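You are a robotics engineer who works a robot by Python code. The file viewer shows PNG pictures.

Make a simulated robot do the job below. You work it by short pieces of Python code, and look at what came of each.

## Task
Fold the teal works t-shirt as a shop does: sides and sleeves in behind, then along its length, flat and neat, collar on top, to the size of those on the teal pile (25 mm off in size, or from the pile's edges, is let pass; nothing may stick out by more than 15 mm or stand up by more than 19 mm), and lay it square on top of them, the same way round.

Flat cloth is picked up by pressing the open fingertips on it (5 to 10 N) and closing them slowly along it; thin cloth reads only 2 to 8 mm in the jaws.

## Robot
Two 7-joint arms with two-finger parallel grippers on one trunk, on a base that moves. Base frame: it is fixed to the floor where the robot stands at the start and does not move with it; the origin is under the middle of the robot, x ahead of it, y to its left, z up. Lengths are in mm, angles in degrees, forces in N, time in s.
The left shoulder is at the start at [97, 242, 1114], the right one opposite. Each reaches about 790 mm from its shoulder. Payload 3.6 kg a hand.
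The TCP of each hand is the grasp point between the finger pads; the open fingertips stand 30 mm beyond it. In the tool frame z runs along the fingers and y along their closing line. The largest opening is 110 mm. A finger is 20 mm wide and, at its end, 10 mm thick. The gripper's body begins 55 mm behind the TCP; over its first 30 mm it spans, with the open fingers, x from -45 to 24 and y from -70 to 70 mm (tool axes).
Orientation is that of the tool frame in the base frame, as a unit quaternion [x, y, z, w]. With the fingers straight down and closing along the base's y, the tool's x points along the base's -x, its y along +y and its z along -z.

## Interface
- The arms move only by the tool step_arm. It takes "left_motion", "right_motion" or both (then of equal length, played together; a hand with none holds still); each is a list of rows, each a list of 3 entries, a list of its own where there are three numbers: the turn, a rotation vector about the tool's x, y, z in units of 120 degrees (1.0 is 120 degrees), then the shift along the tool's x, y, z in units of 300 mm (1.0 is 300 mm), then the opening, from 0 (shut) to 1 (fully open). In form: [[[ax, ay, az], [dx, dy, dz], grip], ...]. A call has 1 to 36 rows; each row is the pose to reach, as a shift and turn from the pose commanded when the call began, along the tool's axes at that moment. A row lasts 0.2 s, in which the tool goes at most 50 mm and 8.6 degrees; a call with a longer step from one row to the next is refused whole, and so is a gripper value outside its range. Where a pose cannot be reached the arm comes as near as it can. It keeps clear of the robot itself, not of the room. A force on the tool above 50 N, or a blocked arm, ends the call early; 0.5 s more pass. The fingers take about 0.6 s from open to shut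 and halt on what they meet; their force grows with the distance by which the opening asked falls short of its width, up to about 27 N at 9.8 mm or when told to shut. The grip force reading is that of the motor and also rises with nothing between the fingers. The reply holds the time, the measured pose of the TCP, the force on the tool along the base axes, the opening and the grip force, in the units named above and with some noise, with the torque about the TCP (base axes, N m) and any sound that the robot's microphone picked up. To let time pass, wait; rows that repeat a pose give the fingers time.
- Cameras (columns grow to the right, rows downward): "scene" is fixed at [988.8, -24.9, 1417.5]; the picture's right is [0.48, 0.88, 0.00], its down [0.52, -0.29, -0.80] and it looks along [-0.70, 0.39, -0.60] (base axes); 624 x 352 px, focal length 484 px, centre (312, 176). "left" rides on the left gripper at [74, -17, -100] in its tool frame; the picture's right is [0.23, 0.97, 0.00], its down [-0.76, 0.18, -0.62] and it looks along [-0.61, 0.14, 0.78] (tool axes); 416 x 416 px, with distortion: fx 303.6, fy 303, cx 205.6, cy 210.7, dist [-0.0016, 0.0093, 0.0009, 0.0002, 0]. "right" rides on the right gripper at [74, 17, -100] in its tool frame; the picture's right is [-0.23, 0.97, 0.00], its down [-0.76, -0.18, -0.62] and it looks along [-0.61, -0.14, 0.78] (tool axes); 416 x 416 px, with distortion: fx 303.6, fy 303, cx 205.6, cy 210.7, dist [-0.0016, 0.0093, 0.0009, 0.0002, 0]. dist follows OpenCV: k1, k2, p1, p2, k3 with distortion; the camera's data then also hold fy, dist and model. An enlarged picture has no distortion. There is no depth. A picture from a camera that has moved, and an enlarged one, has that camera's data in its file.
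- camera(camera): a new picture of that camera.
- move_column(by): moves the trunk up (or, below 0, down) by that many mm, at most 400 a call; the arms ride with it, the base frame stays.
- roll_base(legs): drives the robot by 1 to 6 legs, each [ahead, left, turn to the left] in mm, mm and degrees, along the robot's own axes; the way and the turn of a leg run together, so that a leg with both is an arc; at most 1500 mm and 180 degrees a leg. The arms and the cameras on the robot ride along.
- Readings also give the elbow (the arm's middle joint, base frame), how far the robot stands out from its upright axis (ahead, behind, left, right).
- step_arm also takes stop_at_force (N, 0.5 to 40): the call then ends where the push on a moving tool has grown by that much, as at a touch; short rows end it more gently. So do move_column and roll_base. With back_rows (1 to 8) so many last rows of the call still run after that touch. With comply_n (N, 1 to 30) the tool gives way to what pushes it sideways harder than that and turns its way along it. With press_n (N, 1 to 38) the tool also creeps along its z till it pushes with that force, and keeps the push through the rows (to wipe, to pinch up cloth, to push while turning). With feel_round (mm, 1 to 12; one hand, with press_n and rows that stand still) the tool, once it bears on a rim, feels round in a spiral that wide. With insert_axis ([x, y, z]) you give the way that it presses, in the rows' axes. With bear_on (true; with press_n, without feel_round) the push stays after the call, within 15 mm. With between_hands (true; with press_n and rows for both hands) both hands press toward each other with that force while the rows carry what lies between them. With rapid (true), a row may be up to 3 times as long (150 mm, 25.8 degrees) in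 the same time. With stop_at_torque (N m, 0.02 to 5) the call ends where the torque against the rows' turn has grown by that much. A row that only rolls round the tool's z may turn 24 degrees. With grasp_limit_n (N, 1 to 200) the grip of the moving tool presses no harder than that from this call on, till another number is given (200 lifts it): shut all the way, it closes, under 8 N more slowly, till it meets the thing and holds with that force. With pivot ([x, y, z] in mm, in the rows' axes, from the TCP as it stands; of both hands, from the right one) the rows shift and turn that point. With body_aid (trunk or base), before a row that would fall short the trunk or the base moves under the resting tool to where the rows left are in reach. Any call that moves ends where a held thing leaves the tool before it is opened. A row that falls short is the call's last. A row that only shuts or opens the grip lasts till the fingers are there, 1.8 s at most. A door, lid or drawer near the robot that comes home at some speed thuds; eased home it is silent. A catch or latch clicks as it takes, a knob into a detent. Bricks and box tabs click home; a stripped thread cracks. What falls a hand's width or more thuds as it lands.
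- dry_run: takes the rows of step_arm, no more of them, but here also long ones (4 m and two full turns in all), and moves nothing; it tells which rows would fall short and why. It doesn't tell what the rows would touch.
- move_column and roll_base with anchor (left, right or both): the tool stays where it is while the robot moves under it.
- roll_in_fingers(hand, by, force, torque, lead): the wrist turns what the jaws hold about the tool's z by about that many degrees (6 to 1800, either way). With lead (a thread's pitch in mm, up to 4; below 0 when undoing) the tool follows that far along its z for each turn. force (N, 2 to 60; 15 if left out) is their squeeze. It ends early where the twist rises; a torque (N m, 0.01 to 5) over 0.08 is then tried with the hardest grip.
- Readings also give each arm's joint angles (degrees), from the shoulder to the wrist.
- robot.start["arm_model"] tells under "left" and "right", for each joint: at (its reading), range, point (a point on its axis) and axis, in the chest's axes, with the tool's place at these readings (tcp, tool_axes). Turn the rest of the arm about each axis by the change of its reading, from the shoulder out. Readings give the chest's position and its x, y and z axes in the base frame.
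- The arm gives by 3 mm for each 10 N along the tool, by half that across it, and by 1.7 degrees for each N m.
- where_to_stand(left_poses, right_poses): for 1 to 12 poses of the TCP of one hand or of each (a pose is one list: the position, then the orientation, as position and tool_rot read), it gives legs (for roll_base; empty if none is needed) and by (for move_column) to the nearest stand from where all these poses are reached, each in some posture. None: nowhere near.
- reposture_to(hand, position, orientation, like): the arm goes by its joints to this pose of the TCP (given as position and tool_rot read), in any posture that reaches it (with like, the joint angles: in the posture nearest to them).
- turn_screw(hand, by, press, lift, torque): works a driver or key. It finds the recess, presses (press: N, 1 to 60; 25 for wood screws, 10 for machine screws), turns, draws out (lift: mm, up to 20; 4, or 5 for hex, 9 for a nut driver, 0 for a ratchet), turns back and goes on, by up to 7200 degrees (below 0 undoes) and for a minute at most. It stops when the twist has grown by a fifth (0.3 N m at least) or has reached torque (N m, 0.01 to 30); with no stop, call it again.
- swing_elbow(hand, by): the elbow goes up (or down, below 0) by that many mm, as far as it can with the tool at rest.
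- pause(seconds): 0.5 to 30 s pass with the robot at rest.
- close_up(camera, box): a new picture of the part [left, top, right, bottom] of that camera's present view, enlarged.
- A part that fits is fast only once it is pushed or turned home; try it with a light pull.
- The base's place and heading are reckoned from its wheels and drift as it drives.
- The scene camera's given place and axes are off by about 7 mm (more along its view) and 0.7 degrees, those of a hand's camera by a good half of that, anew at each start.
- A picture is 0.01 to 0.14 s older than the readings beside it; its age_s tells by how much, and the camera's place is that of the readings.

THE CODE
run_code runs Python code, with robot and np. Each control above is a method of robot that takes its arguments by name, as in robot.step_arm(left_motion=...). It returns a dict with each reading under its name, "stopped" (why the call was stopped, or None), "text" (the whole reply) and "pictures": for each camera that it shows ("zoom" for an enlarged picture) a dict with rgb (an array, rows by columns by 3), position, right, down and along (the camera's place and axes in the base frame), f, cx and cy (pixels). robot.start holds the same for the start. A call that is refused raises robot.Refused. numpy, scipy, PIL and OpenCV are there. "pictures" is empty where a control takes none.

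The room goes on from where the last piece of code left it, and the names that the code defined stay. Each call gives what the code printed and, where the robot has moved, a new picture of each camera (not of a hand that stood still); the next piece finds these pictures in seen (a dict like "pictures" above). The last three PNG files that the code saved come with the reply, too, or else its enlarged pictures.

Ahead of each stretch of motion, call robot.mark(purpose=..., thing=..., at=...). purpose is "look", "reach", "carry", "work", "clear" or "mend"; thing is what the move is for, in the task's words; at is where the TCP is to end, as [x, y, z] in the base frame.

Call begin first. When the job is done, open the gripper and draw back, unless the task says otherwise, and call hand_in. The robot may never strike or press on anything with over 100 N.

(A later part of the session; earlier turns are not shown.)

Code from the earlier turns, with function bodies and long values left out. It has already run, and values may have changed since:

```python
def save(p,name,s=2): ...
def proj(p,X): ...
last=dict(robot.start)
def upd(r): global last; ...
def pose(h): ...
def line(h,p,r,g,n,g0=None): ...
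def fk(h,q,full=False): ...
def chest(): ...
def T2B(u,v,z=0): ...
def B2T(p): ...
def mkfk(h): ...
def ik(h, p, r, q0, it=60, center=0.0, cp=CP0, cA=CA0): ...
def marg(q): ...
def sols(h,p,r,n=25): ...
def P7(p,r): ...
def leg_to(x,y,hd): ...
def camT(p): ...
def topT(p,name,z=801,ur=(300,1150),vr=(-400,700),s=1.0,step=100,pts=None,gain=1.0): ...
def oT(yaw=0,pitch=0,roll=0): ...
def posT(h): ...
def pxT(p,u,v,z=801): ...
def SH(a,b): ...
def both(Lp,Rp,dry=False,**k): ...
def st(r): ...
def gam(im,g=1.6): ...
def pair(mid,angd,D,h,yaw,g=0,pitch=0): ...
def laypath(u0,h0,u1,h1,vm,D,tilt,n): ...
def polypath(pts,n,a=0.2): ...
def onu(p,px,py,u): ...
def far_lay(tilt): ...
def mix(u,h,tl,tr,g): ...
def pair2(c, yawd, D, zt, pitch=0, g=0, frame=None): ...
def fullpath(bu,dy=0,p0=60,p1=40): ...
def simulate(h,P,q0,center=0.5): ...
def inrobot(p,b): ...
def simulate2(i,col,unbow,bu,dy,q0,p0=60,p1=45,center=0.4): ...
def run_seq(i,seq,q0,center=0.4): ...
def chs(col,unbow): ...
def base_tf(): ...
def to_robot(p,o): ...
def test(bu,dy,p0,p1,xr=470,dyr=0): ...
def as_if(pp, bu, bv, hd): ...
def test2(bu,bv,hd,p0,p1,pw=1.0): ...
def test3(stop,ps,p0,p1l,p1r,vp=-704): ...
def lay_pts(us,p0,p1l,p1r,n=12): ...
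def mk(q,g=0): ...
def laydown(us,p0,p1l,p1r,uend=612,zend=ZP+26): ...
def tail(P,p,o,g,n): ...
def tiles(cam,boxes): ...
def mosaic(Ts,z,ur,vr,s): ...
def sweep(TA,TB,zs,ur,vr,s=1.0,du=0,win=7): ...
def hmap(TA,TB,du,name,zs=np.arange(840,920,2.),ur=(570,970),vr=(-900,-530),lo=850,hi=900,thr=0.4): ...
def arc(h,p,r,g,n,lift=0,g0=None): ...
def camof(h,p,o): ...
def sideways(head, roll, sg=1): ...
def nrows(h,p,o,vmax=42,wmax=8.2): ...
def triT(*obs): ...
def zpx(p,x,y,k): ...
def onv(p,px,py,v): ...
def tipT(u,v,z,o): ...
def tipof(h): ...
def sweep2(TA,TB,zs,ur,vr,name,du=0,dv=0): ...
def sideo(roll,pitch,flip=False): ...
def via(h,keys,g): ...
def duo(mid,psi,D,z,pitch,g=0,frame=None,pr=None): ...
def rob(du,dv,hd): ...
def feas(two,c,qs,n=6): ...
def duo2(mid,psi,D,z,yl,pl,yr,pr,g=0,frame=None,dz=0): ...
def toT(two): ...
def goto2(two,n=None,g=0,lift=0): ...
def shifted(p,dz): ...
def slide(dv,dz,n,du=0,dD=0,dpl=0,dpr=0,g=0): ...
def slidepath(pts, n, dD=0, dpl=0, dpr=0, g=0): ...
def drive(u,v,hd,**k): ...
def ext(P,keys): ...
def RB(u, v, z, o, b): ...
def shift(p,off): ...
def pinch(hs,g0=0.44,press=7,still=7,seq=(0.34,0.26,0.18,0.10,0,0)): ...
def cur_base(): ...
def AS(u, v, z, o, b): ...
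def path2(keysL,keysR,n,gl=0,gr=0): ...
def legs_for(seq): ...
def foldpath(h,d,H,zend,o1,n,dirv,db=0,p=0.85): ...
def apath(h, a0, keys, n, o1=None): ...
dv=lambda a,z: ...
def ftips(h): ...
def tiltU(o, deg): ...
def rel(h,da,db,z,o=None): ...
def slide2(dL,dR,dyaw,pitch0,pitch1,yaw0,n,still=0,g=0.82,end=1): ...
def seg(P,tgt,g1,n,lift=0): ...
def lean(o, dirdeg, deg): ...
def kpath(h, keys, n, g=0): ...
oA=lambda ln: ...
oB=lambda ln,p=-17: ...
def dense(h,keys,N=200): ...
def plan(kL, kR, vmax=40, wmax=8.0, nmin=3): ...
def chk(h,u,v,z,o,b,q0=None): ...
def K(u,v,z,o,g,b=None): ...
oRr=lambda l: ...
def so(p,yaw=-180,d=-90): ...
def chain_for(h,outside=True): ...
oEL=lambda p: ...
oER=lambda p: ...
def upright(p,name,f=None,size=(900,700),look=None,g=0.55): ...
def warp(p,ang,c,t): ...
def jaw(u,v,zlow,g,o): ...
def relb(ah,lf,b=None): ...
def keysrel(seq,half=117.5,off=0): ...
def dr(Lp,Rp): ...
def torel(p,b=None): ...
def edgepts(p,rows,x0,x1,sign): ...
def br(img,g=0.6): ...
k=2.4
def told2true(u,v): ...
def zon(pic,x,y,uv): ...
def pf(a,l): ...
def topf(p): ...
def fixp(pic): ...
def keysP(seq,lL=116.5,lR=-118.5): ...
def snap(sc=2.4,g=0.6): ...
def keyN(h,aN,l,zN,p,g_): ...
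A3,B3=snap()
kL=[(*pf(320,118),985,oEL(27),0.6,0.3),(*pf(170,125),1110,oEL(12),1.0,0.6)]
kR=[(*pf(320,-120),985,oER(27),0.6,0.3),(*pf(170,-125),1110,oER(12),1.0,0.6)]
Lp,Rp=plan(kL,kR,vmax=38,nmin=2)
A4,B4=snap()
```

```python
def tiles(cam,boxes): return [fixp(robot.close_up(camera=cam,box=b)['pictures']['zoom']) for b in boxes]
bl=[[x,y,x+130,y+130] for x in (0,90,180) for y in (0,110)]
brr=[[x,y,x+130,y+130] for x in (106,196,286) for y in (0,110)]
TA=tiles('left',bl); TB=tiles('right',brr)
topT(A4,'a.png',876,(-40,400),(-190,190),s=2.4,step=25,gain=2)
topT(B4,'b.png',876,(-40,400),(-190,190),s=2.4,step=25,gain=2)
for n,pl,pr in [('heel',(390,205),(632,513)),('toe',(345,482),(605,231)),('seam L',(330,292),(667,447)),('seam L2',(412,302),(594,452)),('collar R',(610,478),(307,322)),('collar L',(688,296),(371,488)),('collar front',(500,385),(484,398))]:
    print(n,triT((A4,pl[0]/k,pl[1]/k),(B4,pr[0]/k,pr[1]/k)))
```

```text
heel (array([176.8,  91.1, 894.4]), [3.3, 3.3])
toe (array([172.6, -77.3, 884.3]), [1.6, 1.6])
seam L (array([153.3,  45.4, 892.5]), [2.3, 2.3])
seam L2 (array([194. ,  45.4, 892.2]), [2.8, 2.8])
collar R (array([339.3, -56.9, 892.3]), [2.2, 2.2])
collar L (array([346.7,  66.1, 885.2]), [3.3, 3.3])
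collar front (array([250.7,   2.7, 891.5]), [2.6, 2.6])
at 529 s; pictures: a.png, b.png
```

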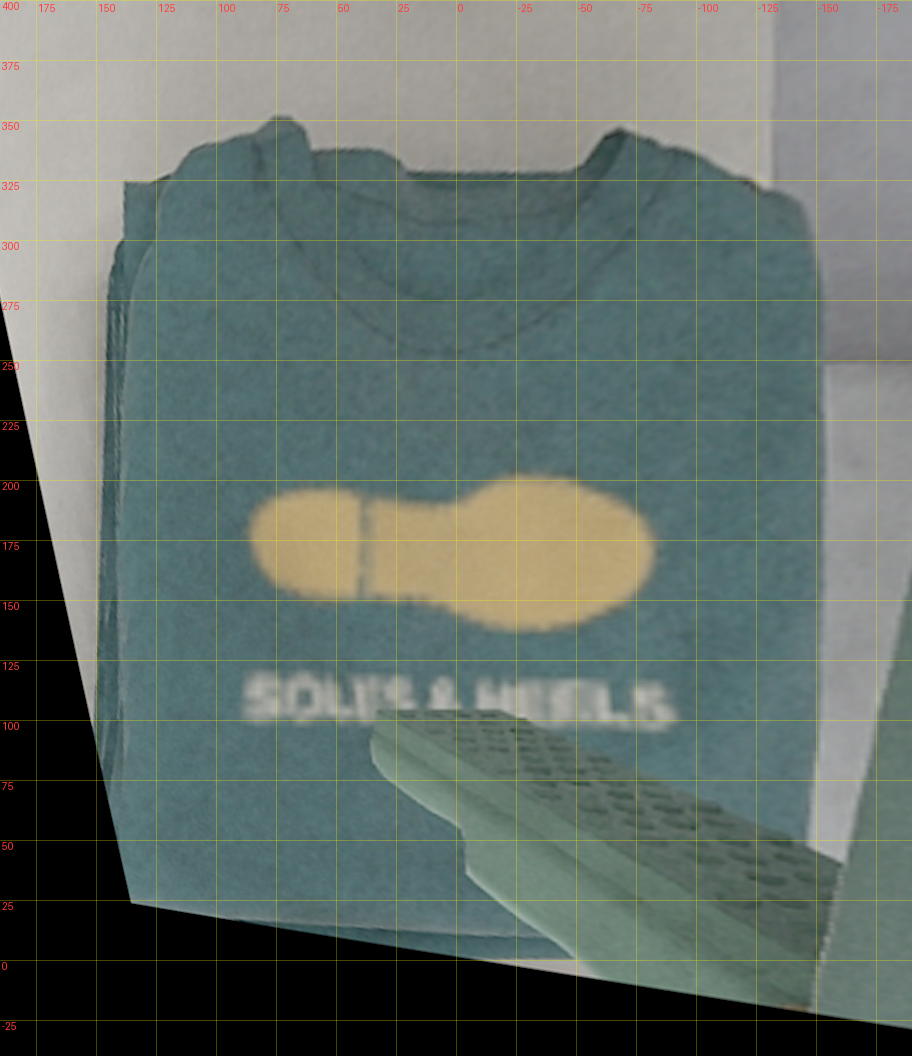

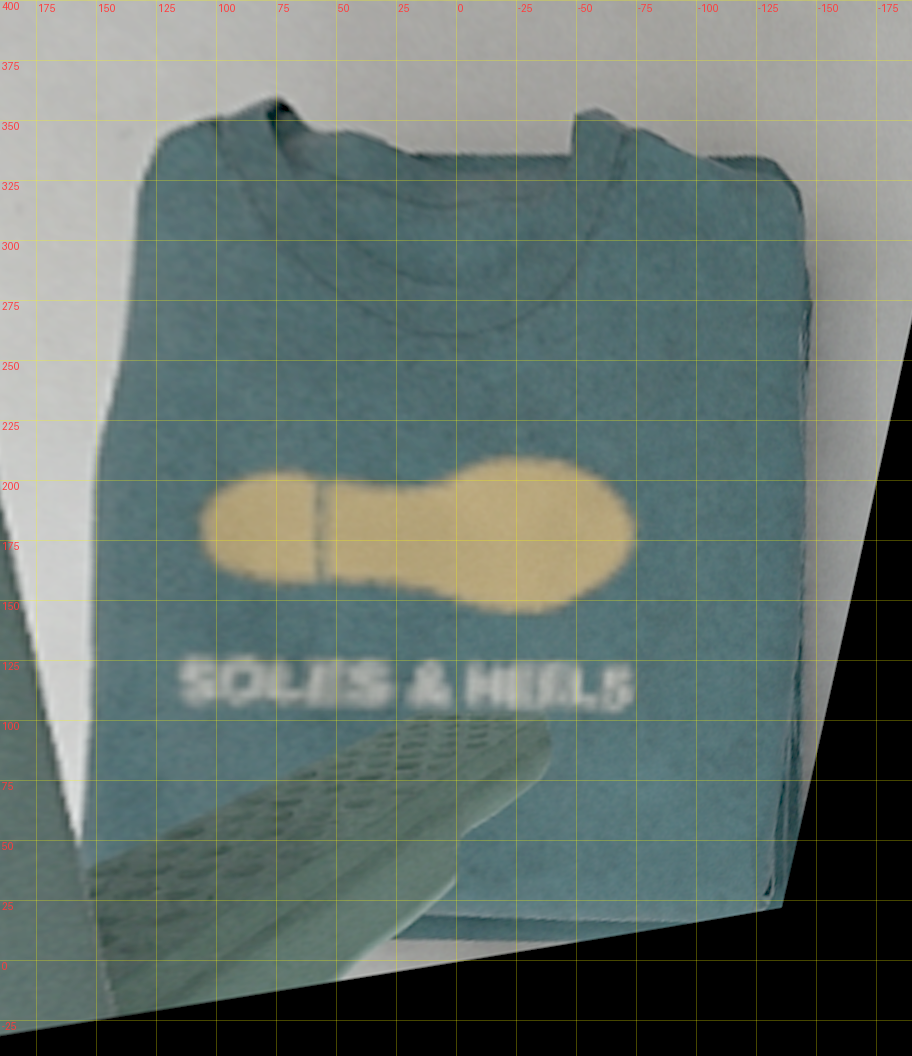

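```python
res=hmap(TA,TB,7,'h.png',zs=np.arange(850,920,1.0),ur=(-20,380),vr=(-170,170),lo=865,hi=905)
print(type(res), [getattr(x,'shape',None) for x in res] if isinstance(res,(tuple,list)) else getattr(res,'shape',None))
```

```text
<class 'tuple'> [(400, 340), (400, 340)]
at 529 s; pictures: h.png
```

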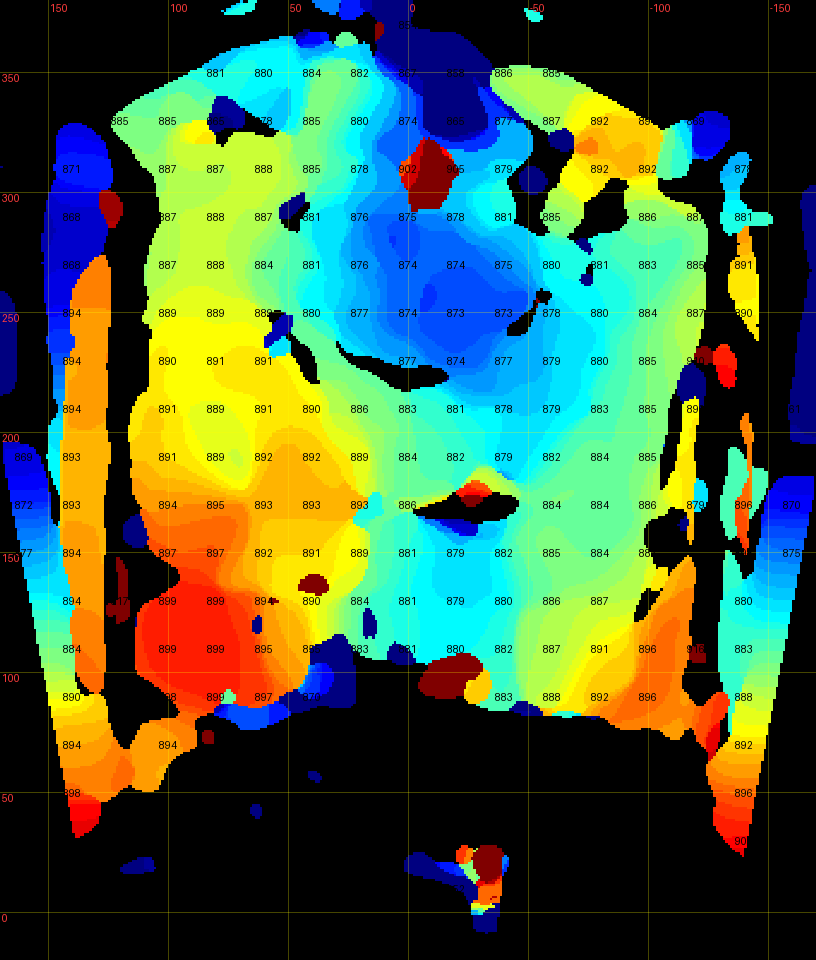

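```python
H4=res
robot.mark(purpose='reach',thing='cross fold of the t-shirt, to pat it flat',at=[float(x) for x in np.round(T2B(*pf(60,105),930))])
kL=[(*pf(65,118),1080,oEL(12),1.0,1.0)]
kR=[(*pf(65,-118),1080,oER(12),1.0,1.0)]
Lp,Rp=plan(kL,kR,vmax=35,nmin=2); print(len(Lp)); dr(Lp,Rp)
r=both(Lp,Rp)
print(last['stopped'],last['left_width'],last['right_width'])
A5,B5=snap()
```

```text
6
every row is in reach
None 108.4 108.4
tips [  64.9  117.9 1080.5] [  64.5 -117.1 1080.1]
at 531 s; pictures: scene, right, left, l.png, r.png
```

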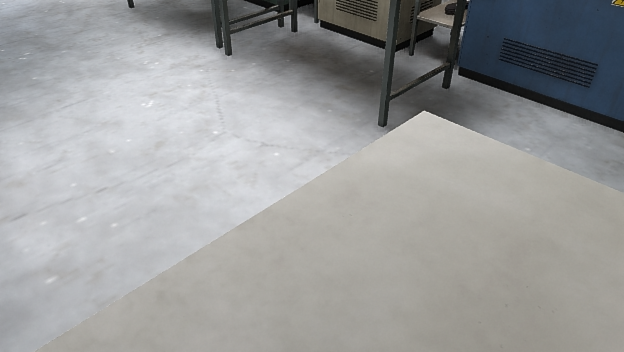

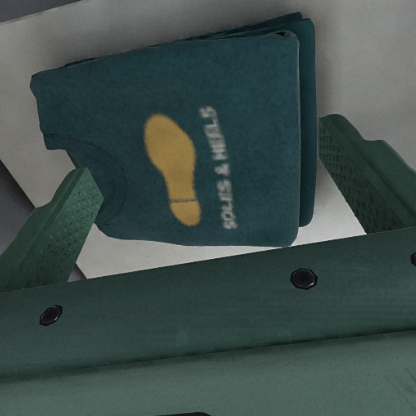

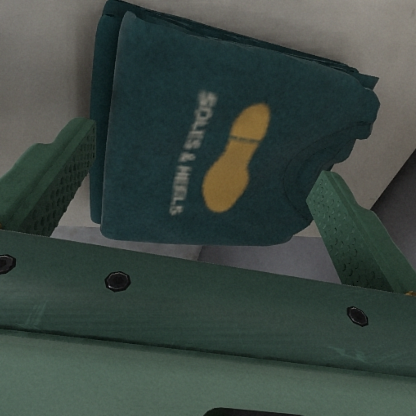

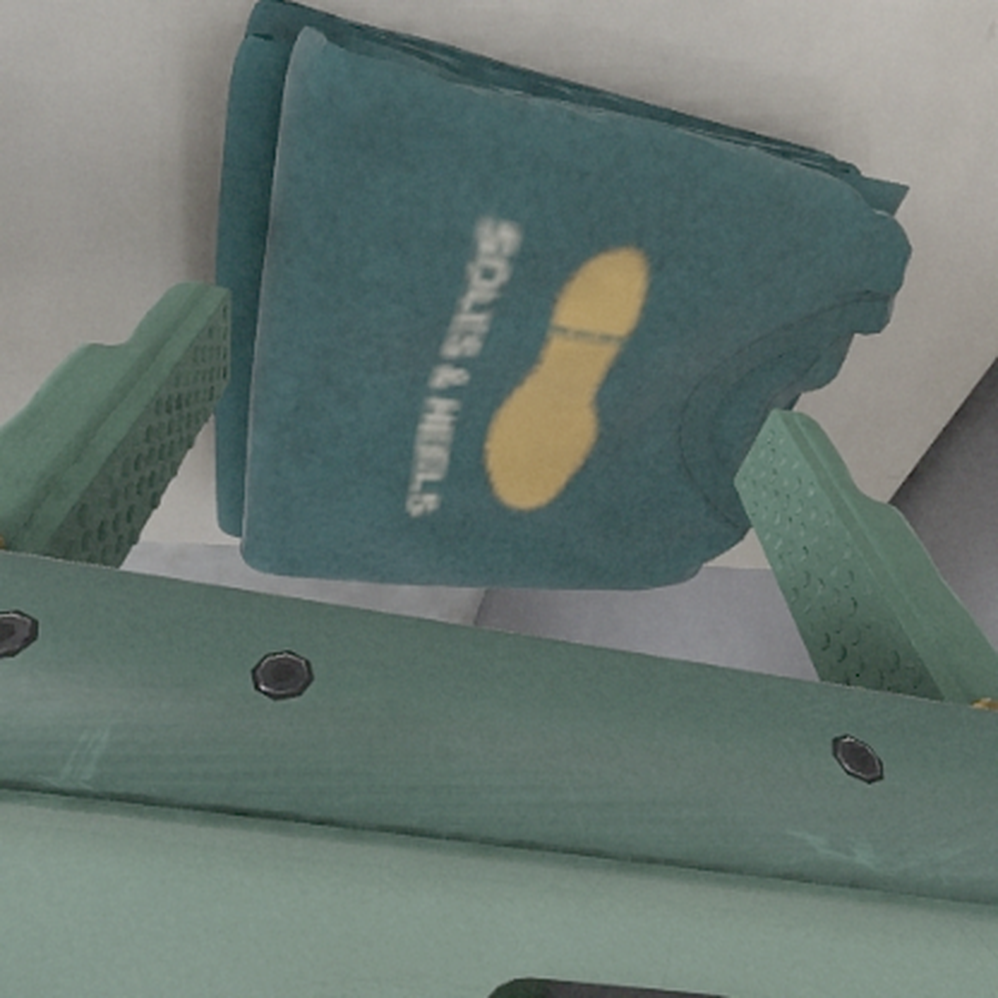

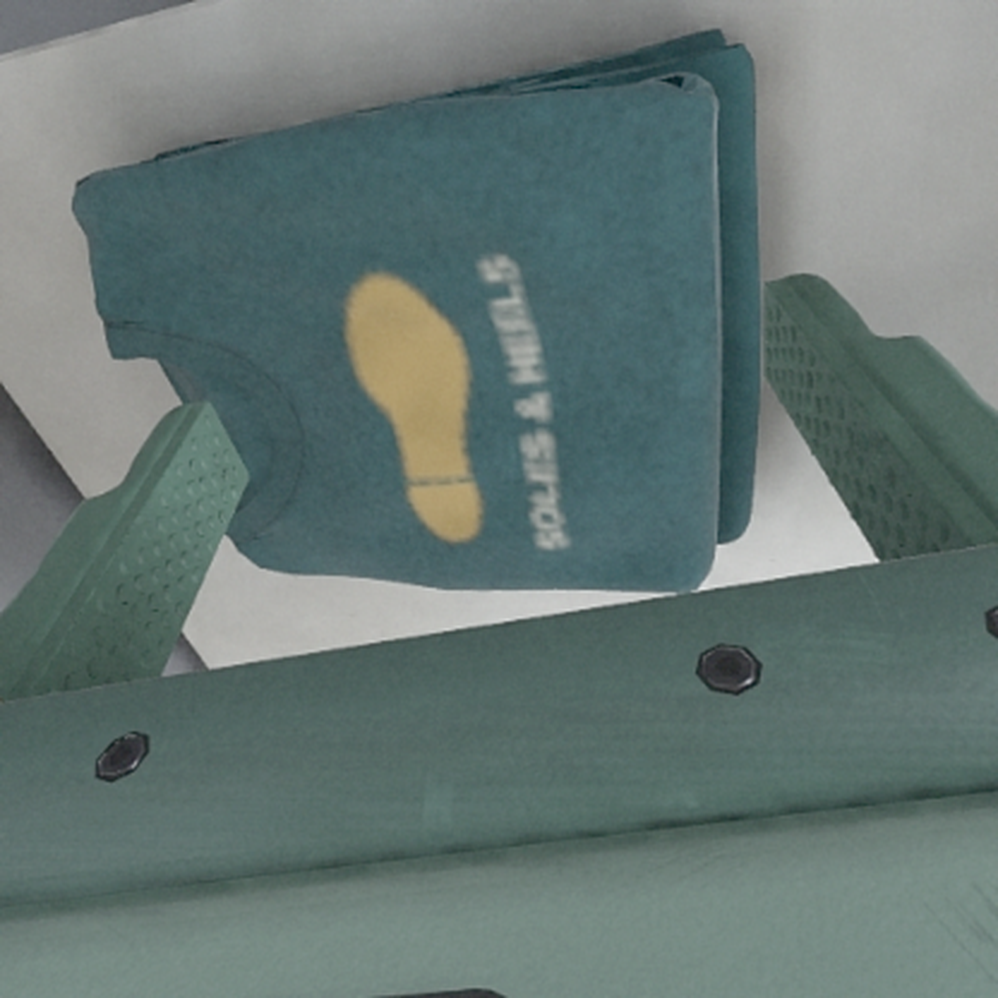

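```python
bl5=[[x,y,x+135,y+135] for x in (70,165,260) for y in (0,115)]
br5=[[x,y,x+135,y+135] for x in (15,105,195) for y in (0,115)]
TA5=tiles('left',bl5); TB5=tiles('right',br5)
topT(A5,'a.png',872,(-40,400),(-190,190),s=2.2,step=25,gain=2)
topT(B5,'b.png',872,(-40,400),(-190,190),s=2.2,step=25,gain=2)
H5=hmap(TA5,TB5,7,'h.png',zs=np.arange(850,920,1.0),ur=(-20,380),vr=(-170,170),lo=865,hi=905)
```

```text
at 531 s; pictures: a.png, b.png, h.png
```

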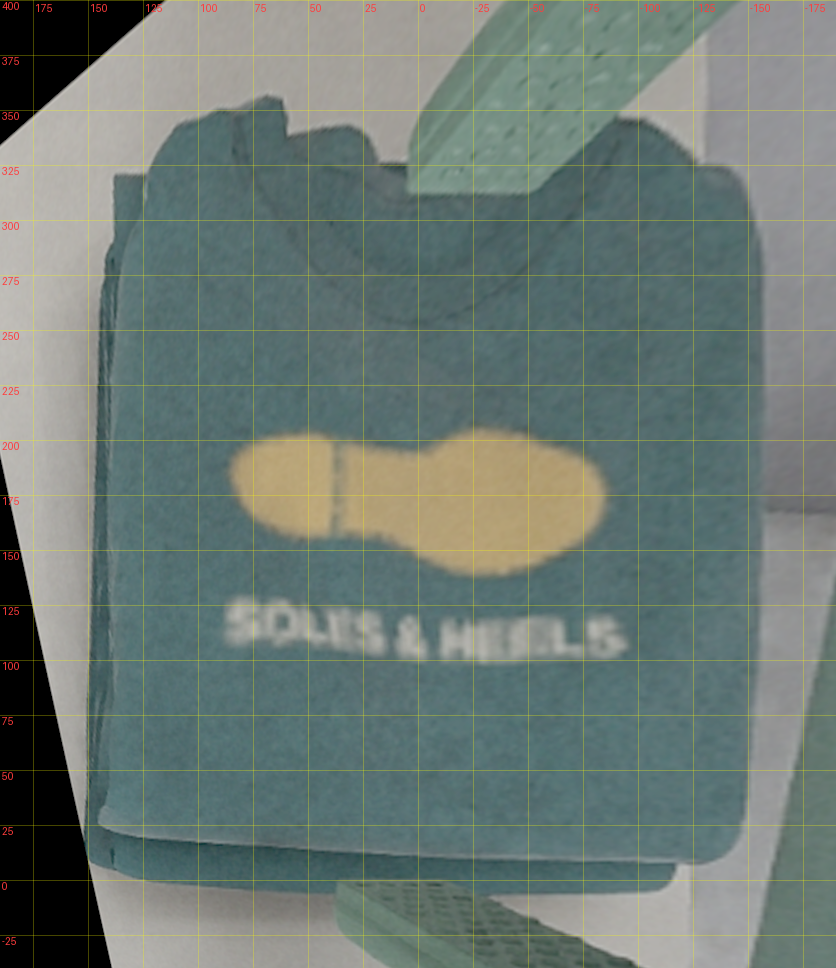

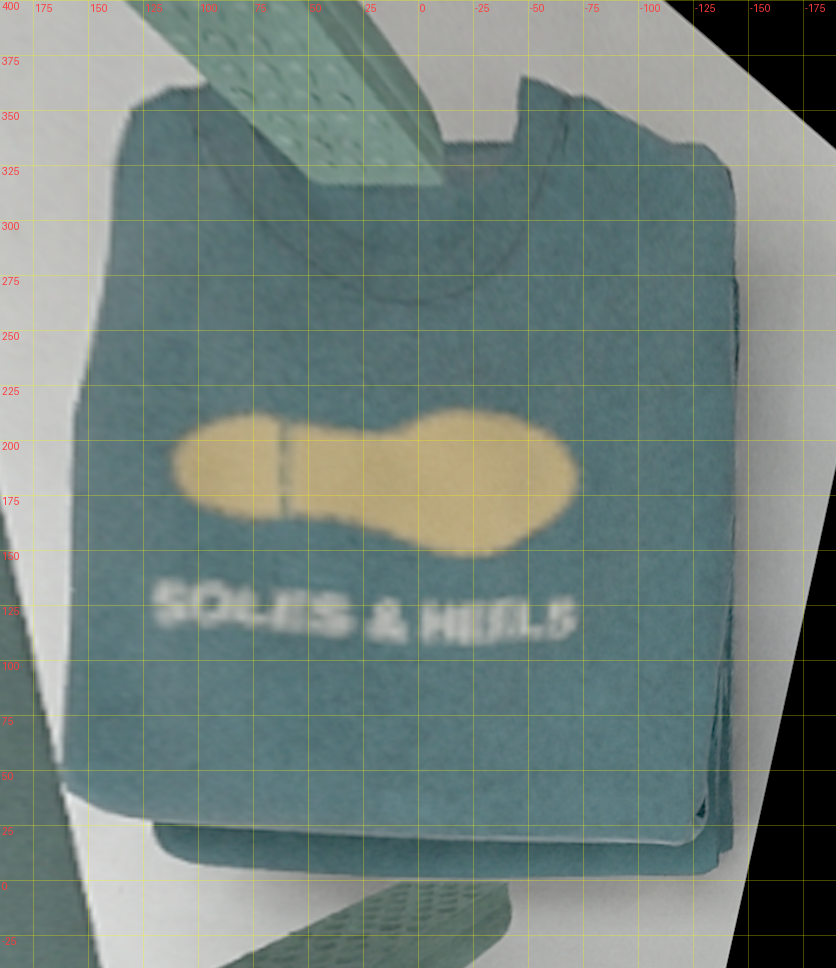

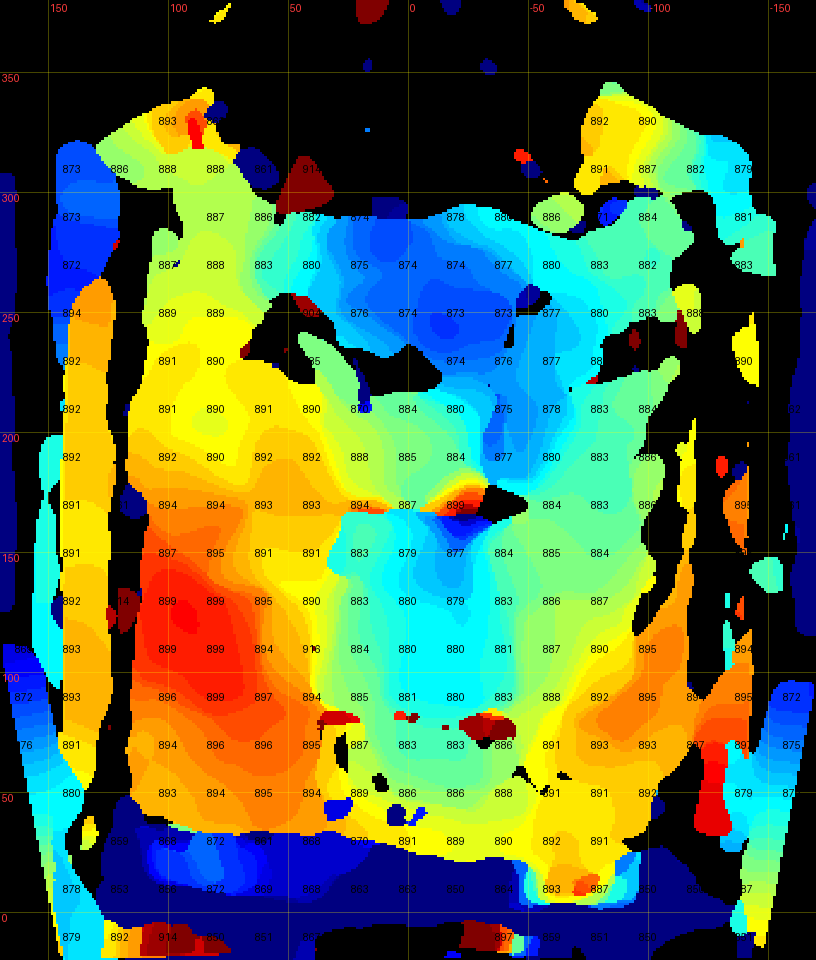

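```python
zl=fixp(robot.close_up(camera='left',box=[75,0,165,90])['pictures']['zoom']); zr=fixp(robot.close_up(camera='right',box=[240,0,330,90])['pictures']['zoom'])
zl2=fixp(robot.close_up(camera='left',box=[70,170,160,260])['pictures']['zoom']); zr2=fixp(robot.close_up(camera='right',box=[245,175,335,265])['pictures']['zoom'])
save(np.vstack([np.hstack([br(zl['rgb'],0.5),br(zr['rgb'],0.5)]),np.hstack([br(zl2['rgb'],0.5),br(zr2['rgb'],0.5)])]),'z.png',1.5)
print(np.round(B2T(A5['position'])),np.round(B2T(B5['position'])))
print('mine L',[np.round(pxT(A5,x/k,y/k,880)) for x,y in [(303,30),(284,85),(272,200),(257,330),(246,460),(241,545)]])
print('pile L',[np.round(pxT(A5,x/k,y/k,848)) for x,y in [(246,36),(230,85),(220,200),(215,400),(218,520)]])
print('mine R',[np.round(pxT(B5,x/k,y/k,880)) for x,y in [(708,80),(718,110),(720,250),(722,400),(717,540),(700,585)]])
print('pile R',[np.round(pxT(B5,x/k,y/k,848)) for x,y in [(744,46),(753,70),(758,200),(760,380),(750,520)]])
```

```text
[  21.  190. 1204.] [  21. -191. 1204.]
mine L [array([ 25., 145., 880.]), array([ 20., 126., 880.]), array([ 17.,  82., 880.]), array([ 13.,  21., 880.]), array([ 10., -55., 880.]), array([   8., -117.,  880.])]
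pile L [array([  4., 134., 848.]), array([ -2., 115., 848.]), array([ -6.,  67., 848.]), array([ -8., -40., 848.]), array([  -7., -126.,  848.])]
mine R [array([  19., -128.,  880.]), array([  16., -117.,  880.]), array([ 17., -61., 880.]), array([ 19.,  15., 880.]), array([ 26., 110., 880.]), array([ 37., 148., 880.])]
pile R [array([   4., -131.,  848.]), array([   1., -122.,  848.]), array([ -0., -69., 848.]), array([ -1.,  25., 848.]), array([  6., 124., 848.])]
at 531 s; pictures: z.png
```

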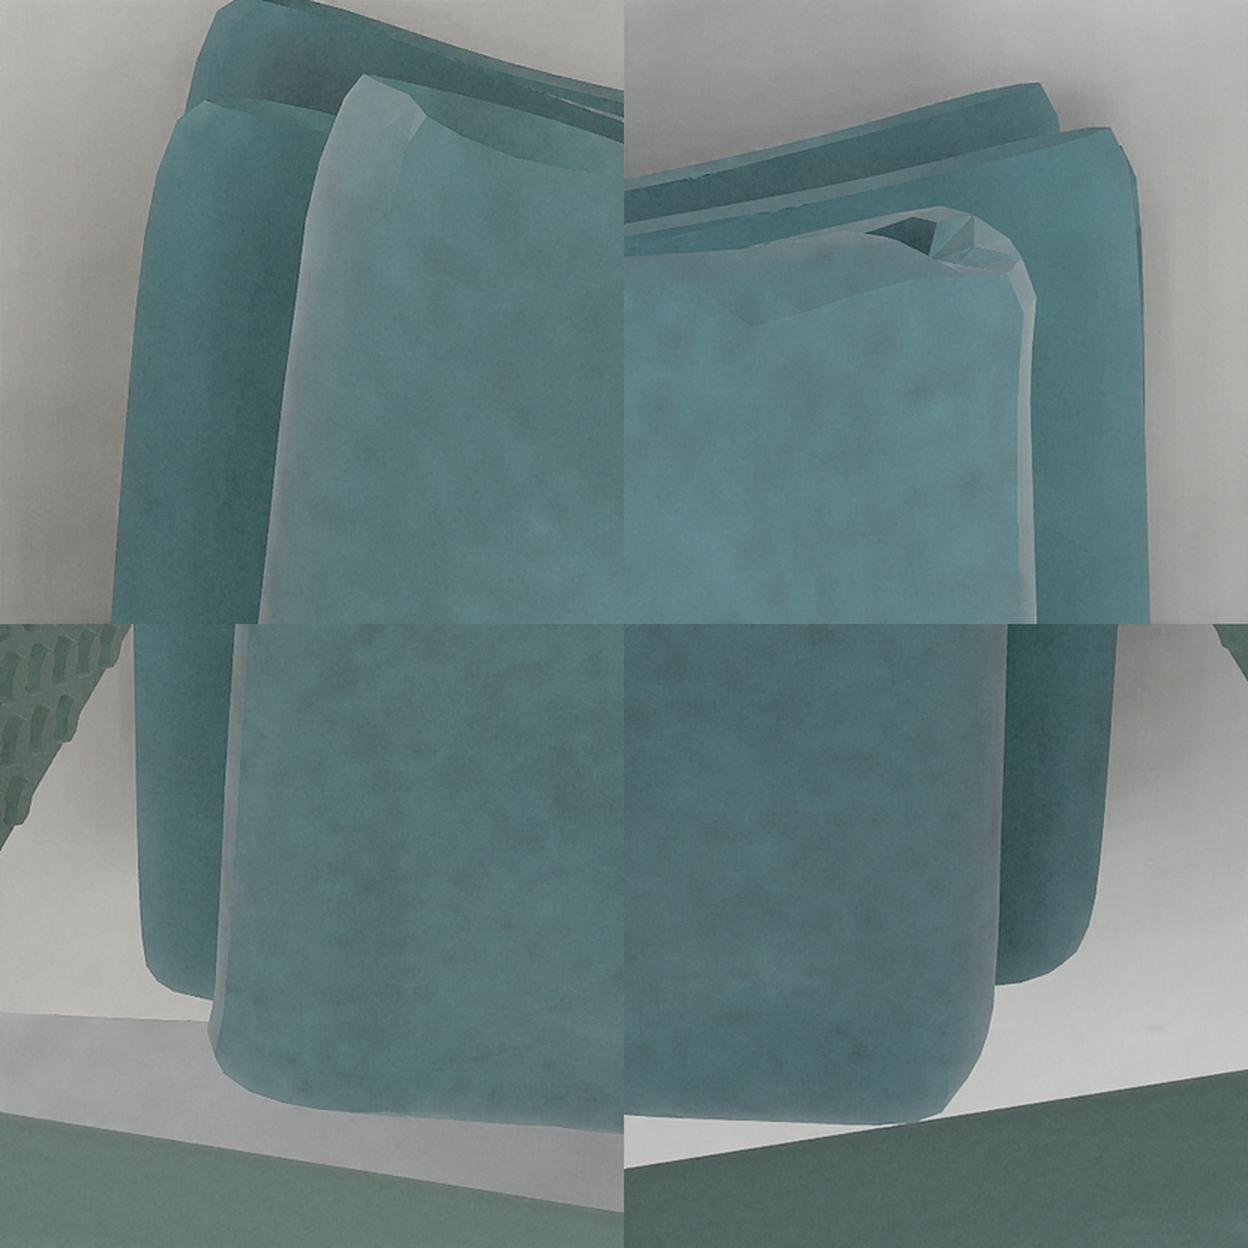

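```python
za=fixp(robot.close_up(camera='left',box=[300,60,400,160])['pictures']['zoom']); zb=fixp(robot.close_up(camera='right',box=[20,90,110,180])['pictures']['zoom'])
save(np.hstack([br(za['rgb'],0.5),br(zb['rgb'],0.5)]),'z.png',1.8)
save(np.vstack([np.hstack([br(TA[4]['rgb'],0.5),br(TB[0]['rgb'],0.5)]),np.hstack([br(TA[5]['rgb'],0.5),br(TB[1]['rgb'],0.5)])]),'a.png',1.7)
```

```text
at 531 s; pictures: z.png, a.png
```

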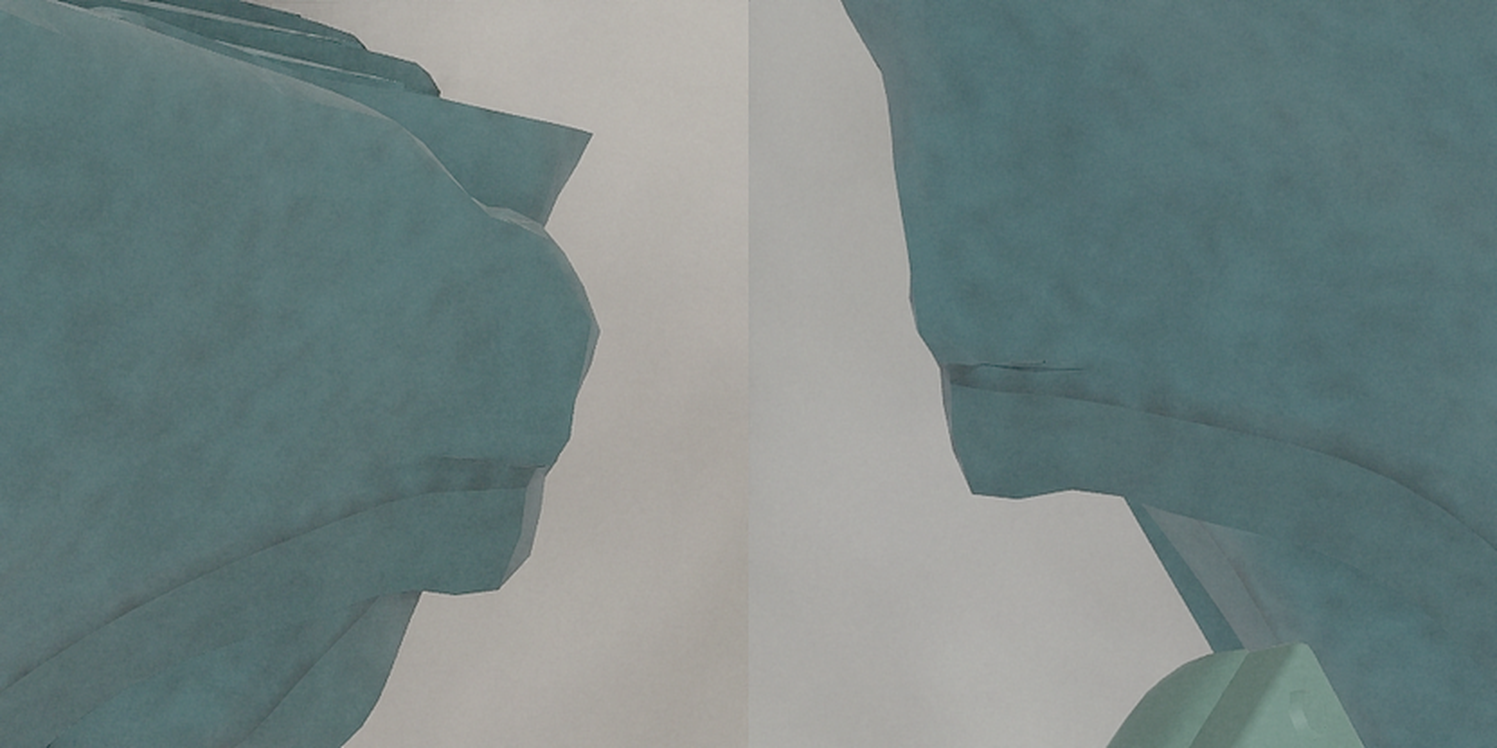

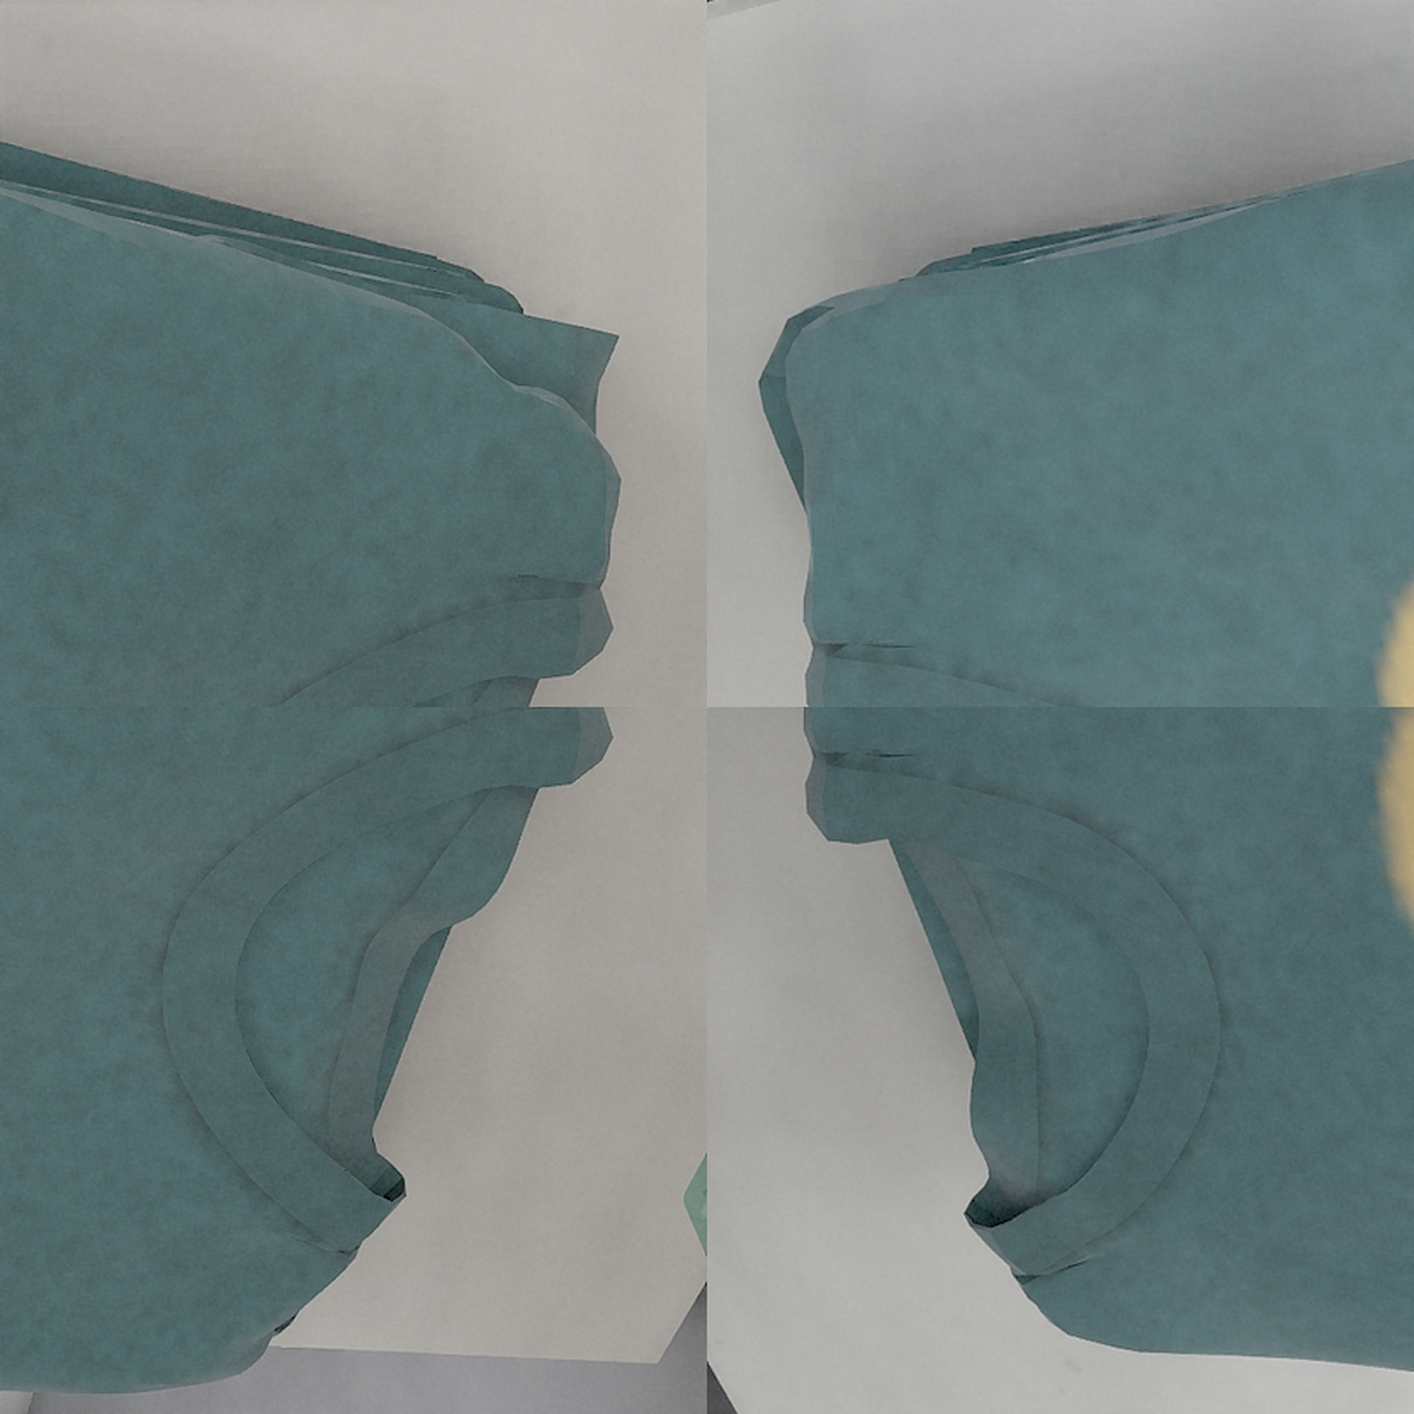

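```python
kL=[(*pf(84,106),904,oEL(0),0.66,1.0)]
kR=[(*pf(72,-102),901,oER(0),0.66,1.0)]
Lp,Rp=plan(kL,kR,vmax=35,nmin=2); print(len(Lp)); dr(Lp,Rp)
for l_ in (65,55):
    kL2=kL+[(*pf(70,l_),904,oEL(0),0.66,0.66),(*pf(70,l_),870,oEL(0),0.66,0.66),(*pf(200,110),904,oEL(0),0.66,0.66),(*pf(230,110),870,oEL(0),0.66,0.66)]
    kR2=kR+[(*pf(66,-l_),904,oER(0),0.66,0.66),(*pf(66,-l_),870,oER(0),0.66,0.66),(*pf(200,-110),904,oER(0),0.66,0.66),(*pf(230,-110),870,oER(0),0.66,0.66)]
    a_,b_=plan(kL2,kR2,vmax=45,nmin=1); print(l_,len(a_)); dr(a_,b_)
import dis
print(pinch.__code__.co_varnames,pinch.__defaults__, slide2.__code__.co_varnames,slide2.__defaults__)
```

```text
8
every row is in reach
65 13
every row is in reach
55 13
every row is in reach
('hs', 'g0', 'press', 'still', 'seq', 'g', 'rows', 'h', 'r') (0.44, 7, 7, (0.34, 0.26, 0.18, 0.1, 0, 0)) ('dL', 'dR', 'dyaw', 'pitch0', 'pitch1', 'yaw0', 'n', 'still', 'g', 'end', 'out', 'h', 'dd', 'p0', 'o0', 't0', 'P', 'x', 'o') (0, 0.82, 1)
at 531 s; pictures: scene
```

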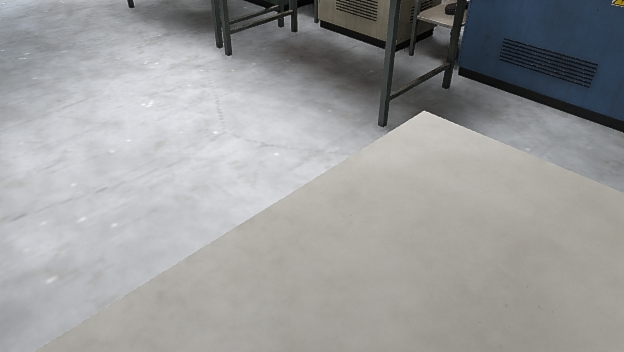

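```python
kL=[(*pf(84,106),925,oEL(0),0.66,1.0),(*pf(84,106),890,oEL(0),0.66,0.66)]
kR=[(*pf(72,-102),925,oER(0),0.66,1.0),(*pf(72,-102),888,oER(0),0.66,0.66)]
Lp,Rp=plan(kL,kR,vmax=35,nmin=2)
r=both(Lp,Rp)
def show():
    print(last['stopped'],'tips',np.round(topf(tipof('left')),1),np.round(topf(tipof('right')),1),'F',last['left_contact_force'],last['right_contact_force'],'M',last['left_moment'],last['right_moment'])
show()
robot.mark(purpose='work',thing='pat the folded t-shirt flat',at=[float(x) for x in np.round(T2B(*pf(84,106),900))])
rows=[[[0,0,0],[0,0,0],0.66]]*9
r=robot.step_arm(left_motion=rows,right_motion=rows,press_n=10); upd(r)
show(); print(last.get('left_mean force'),last.get('right_mean force'))
A6,B6=snap()
```

```text
None tips [ 84.7 105.6 889.8] [  72.9 -102.6  887.9] F [-0.3, -0.3, 0.5] [0.1, 0.1, 0.0] M [0.04, -0.04, 0.01] [-0.02, 0.03, 0.0]
None tips [ 84.7 104.7 871.5] [  73.  -102.3  867. ] F [1.3, 0.6, 7.3] [-0.6, -0.9, 8.2] M [0.07, -0.08, 0.04] [-0.02, 0.1, 0.02]
[0.48, -0.37, 2.9] [0.03, 0.31, 2.63]
tips [ 84.7 104.7 871.5] [  73.  -102.3  867. ]
at 535 s; pictures: scene, right, left, l.png, r.png
```

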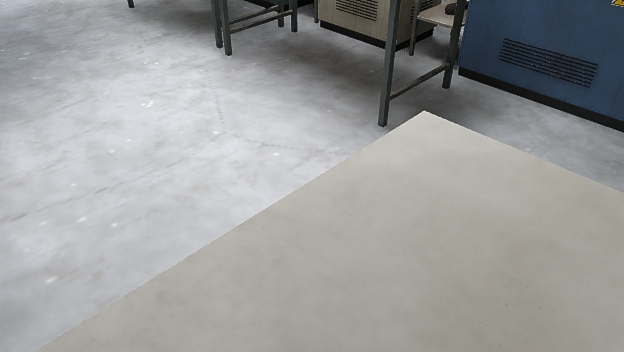

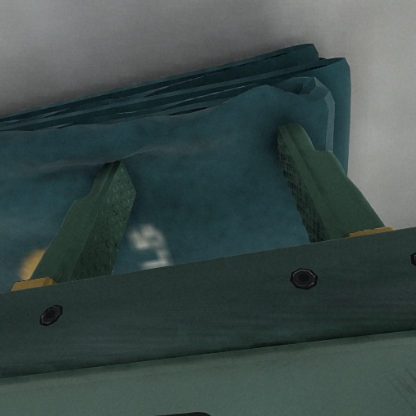

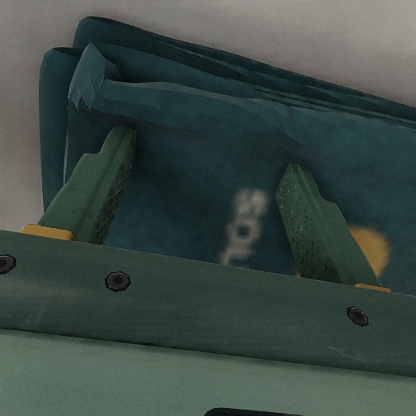

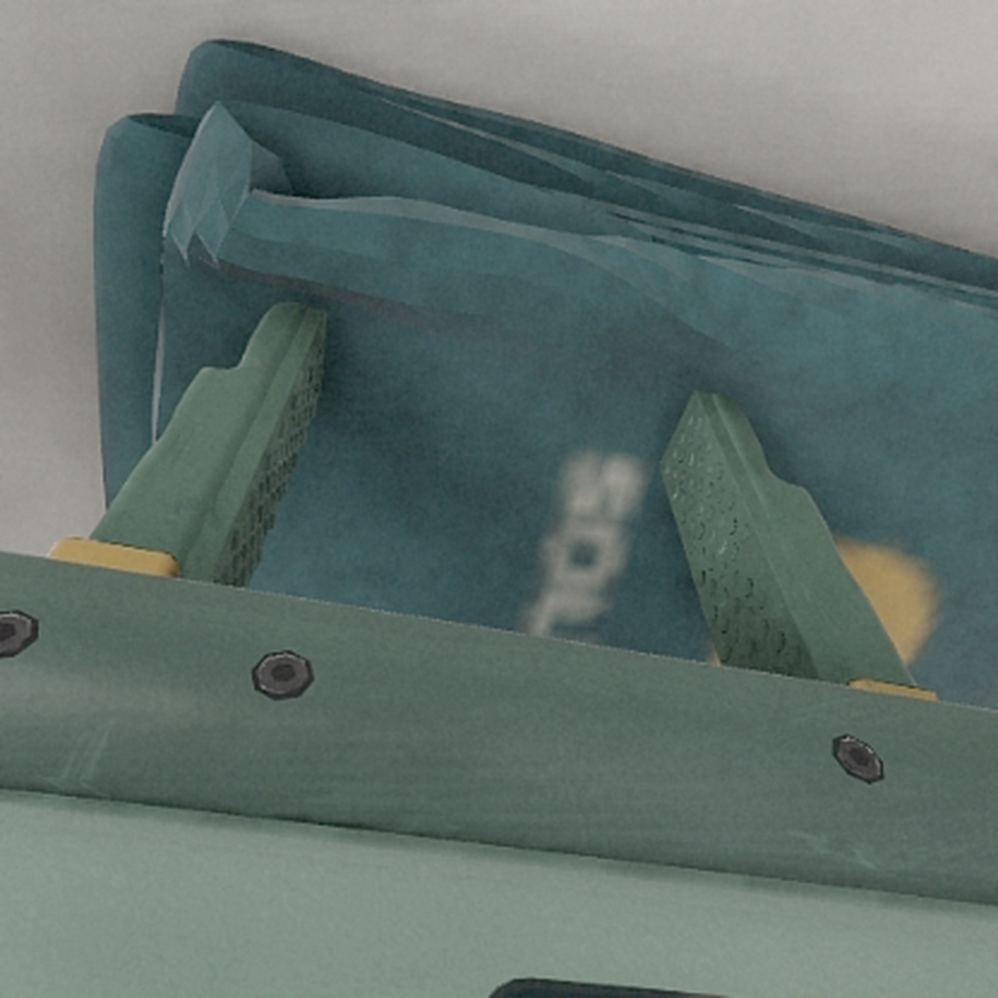

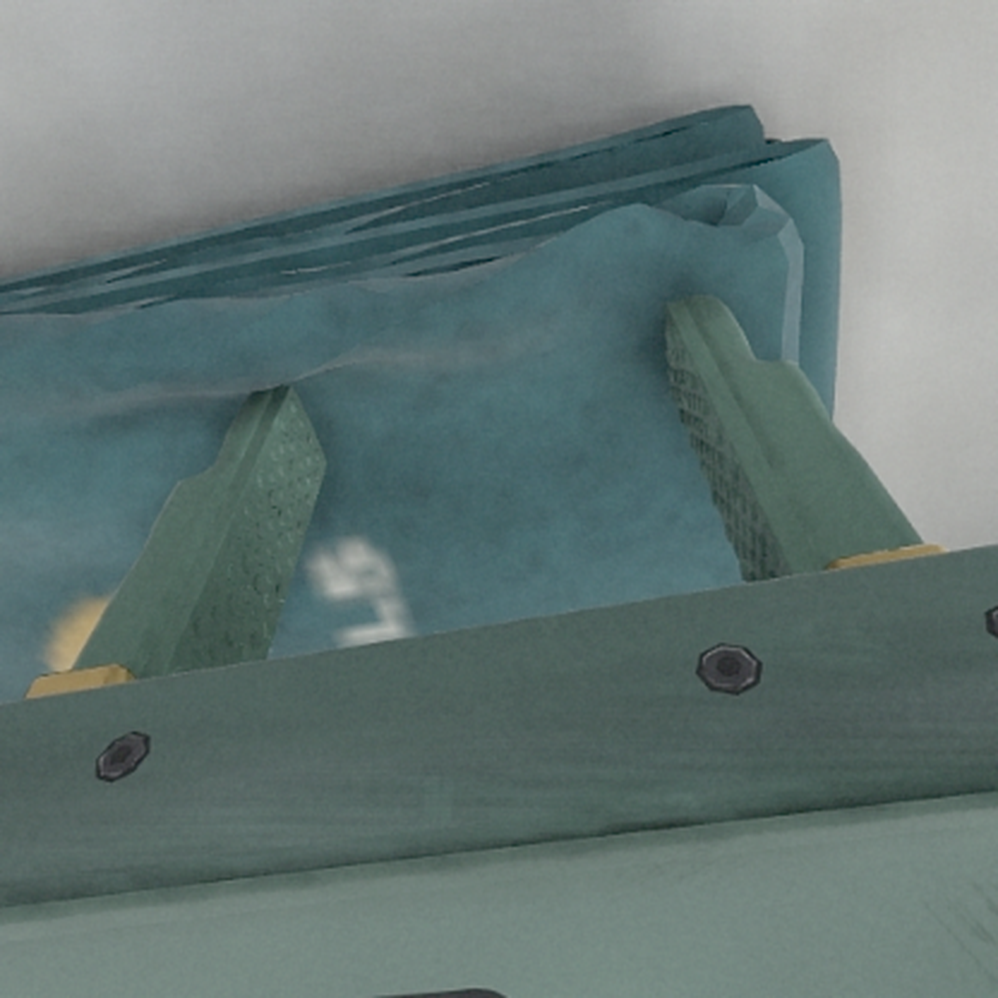

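```python
print('mine L',[np.round(pxT(A6,x/k,y/k,868)) for x,y in [(165,235),(158,330),(153,440)]],'corner',[np.round(pxT(A6,220/k,102/k,z)) for z in (870,885,900)])
print('pile L',[np.round(pxT(A6,x/k,y/k,848)) for x,y in [(105,135),(95,220),(98,400)]])
print('mine R',[np.round(pxT(B6,x/k,y/k,866)) for x,y in [(802,245),(801,300),(799,360)]])
print('pile R',[np.round(pxT(B6,x/k,y/k,848)) for x,y in [(838,160),(842,240),(836,400)]])
print(np.round(B2T(A6['position'])),np.round(B2T(B6['position'])))
zl=robot.close_up(camera='left',box=[30,10,170,150])['pictures']['zoom']; zr=robot.close_up(camera='right',box=[230,30,370,170])['pictures']['zoom']
save(np.hstack([br(zl['rgb'],0.5),br(zr['rgb'],0.5)]),'z.png',1.8)
```

```text
mine L [array([ 19., 121., 868.]), array([ 16., 102., 868.]), array([ 14.,  75., 868.])] corner [array([ 29., 146., 870.]), array([ 33., 150., 885.]), array([ 38., 153., 900.])]
pile L [array([  2., 130., 848.]), array([ -2., 113., 848.]), array([ -6.,  68., 848.])]
mine R [array([  12., -120.,  866.]), array([  12., -110.,  866.]), array([ 12., -97., 866.])]
pile R [array([   0., -128.,  848.]), array([  -2., -112.,  848.]), array([ -3., -74., 848.])]
[  66.  178. 1001.] [  56. -176.  998.]
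at 535 s; pictures: z.png
```

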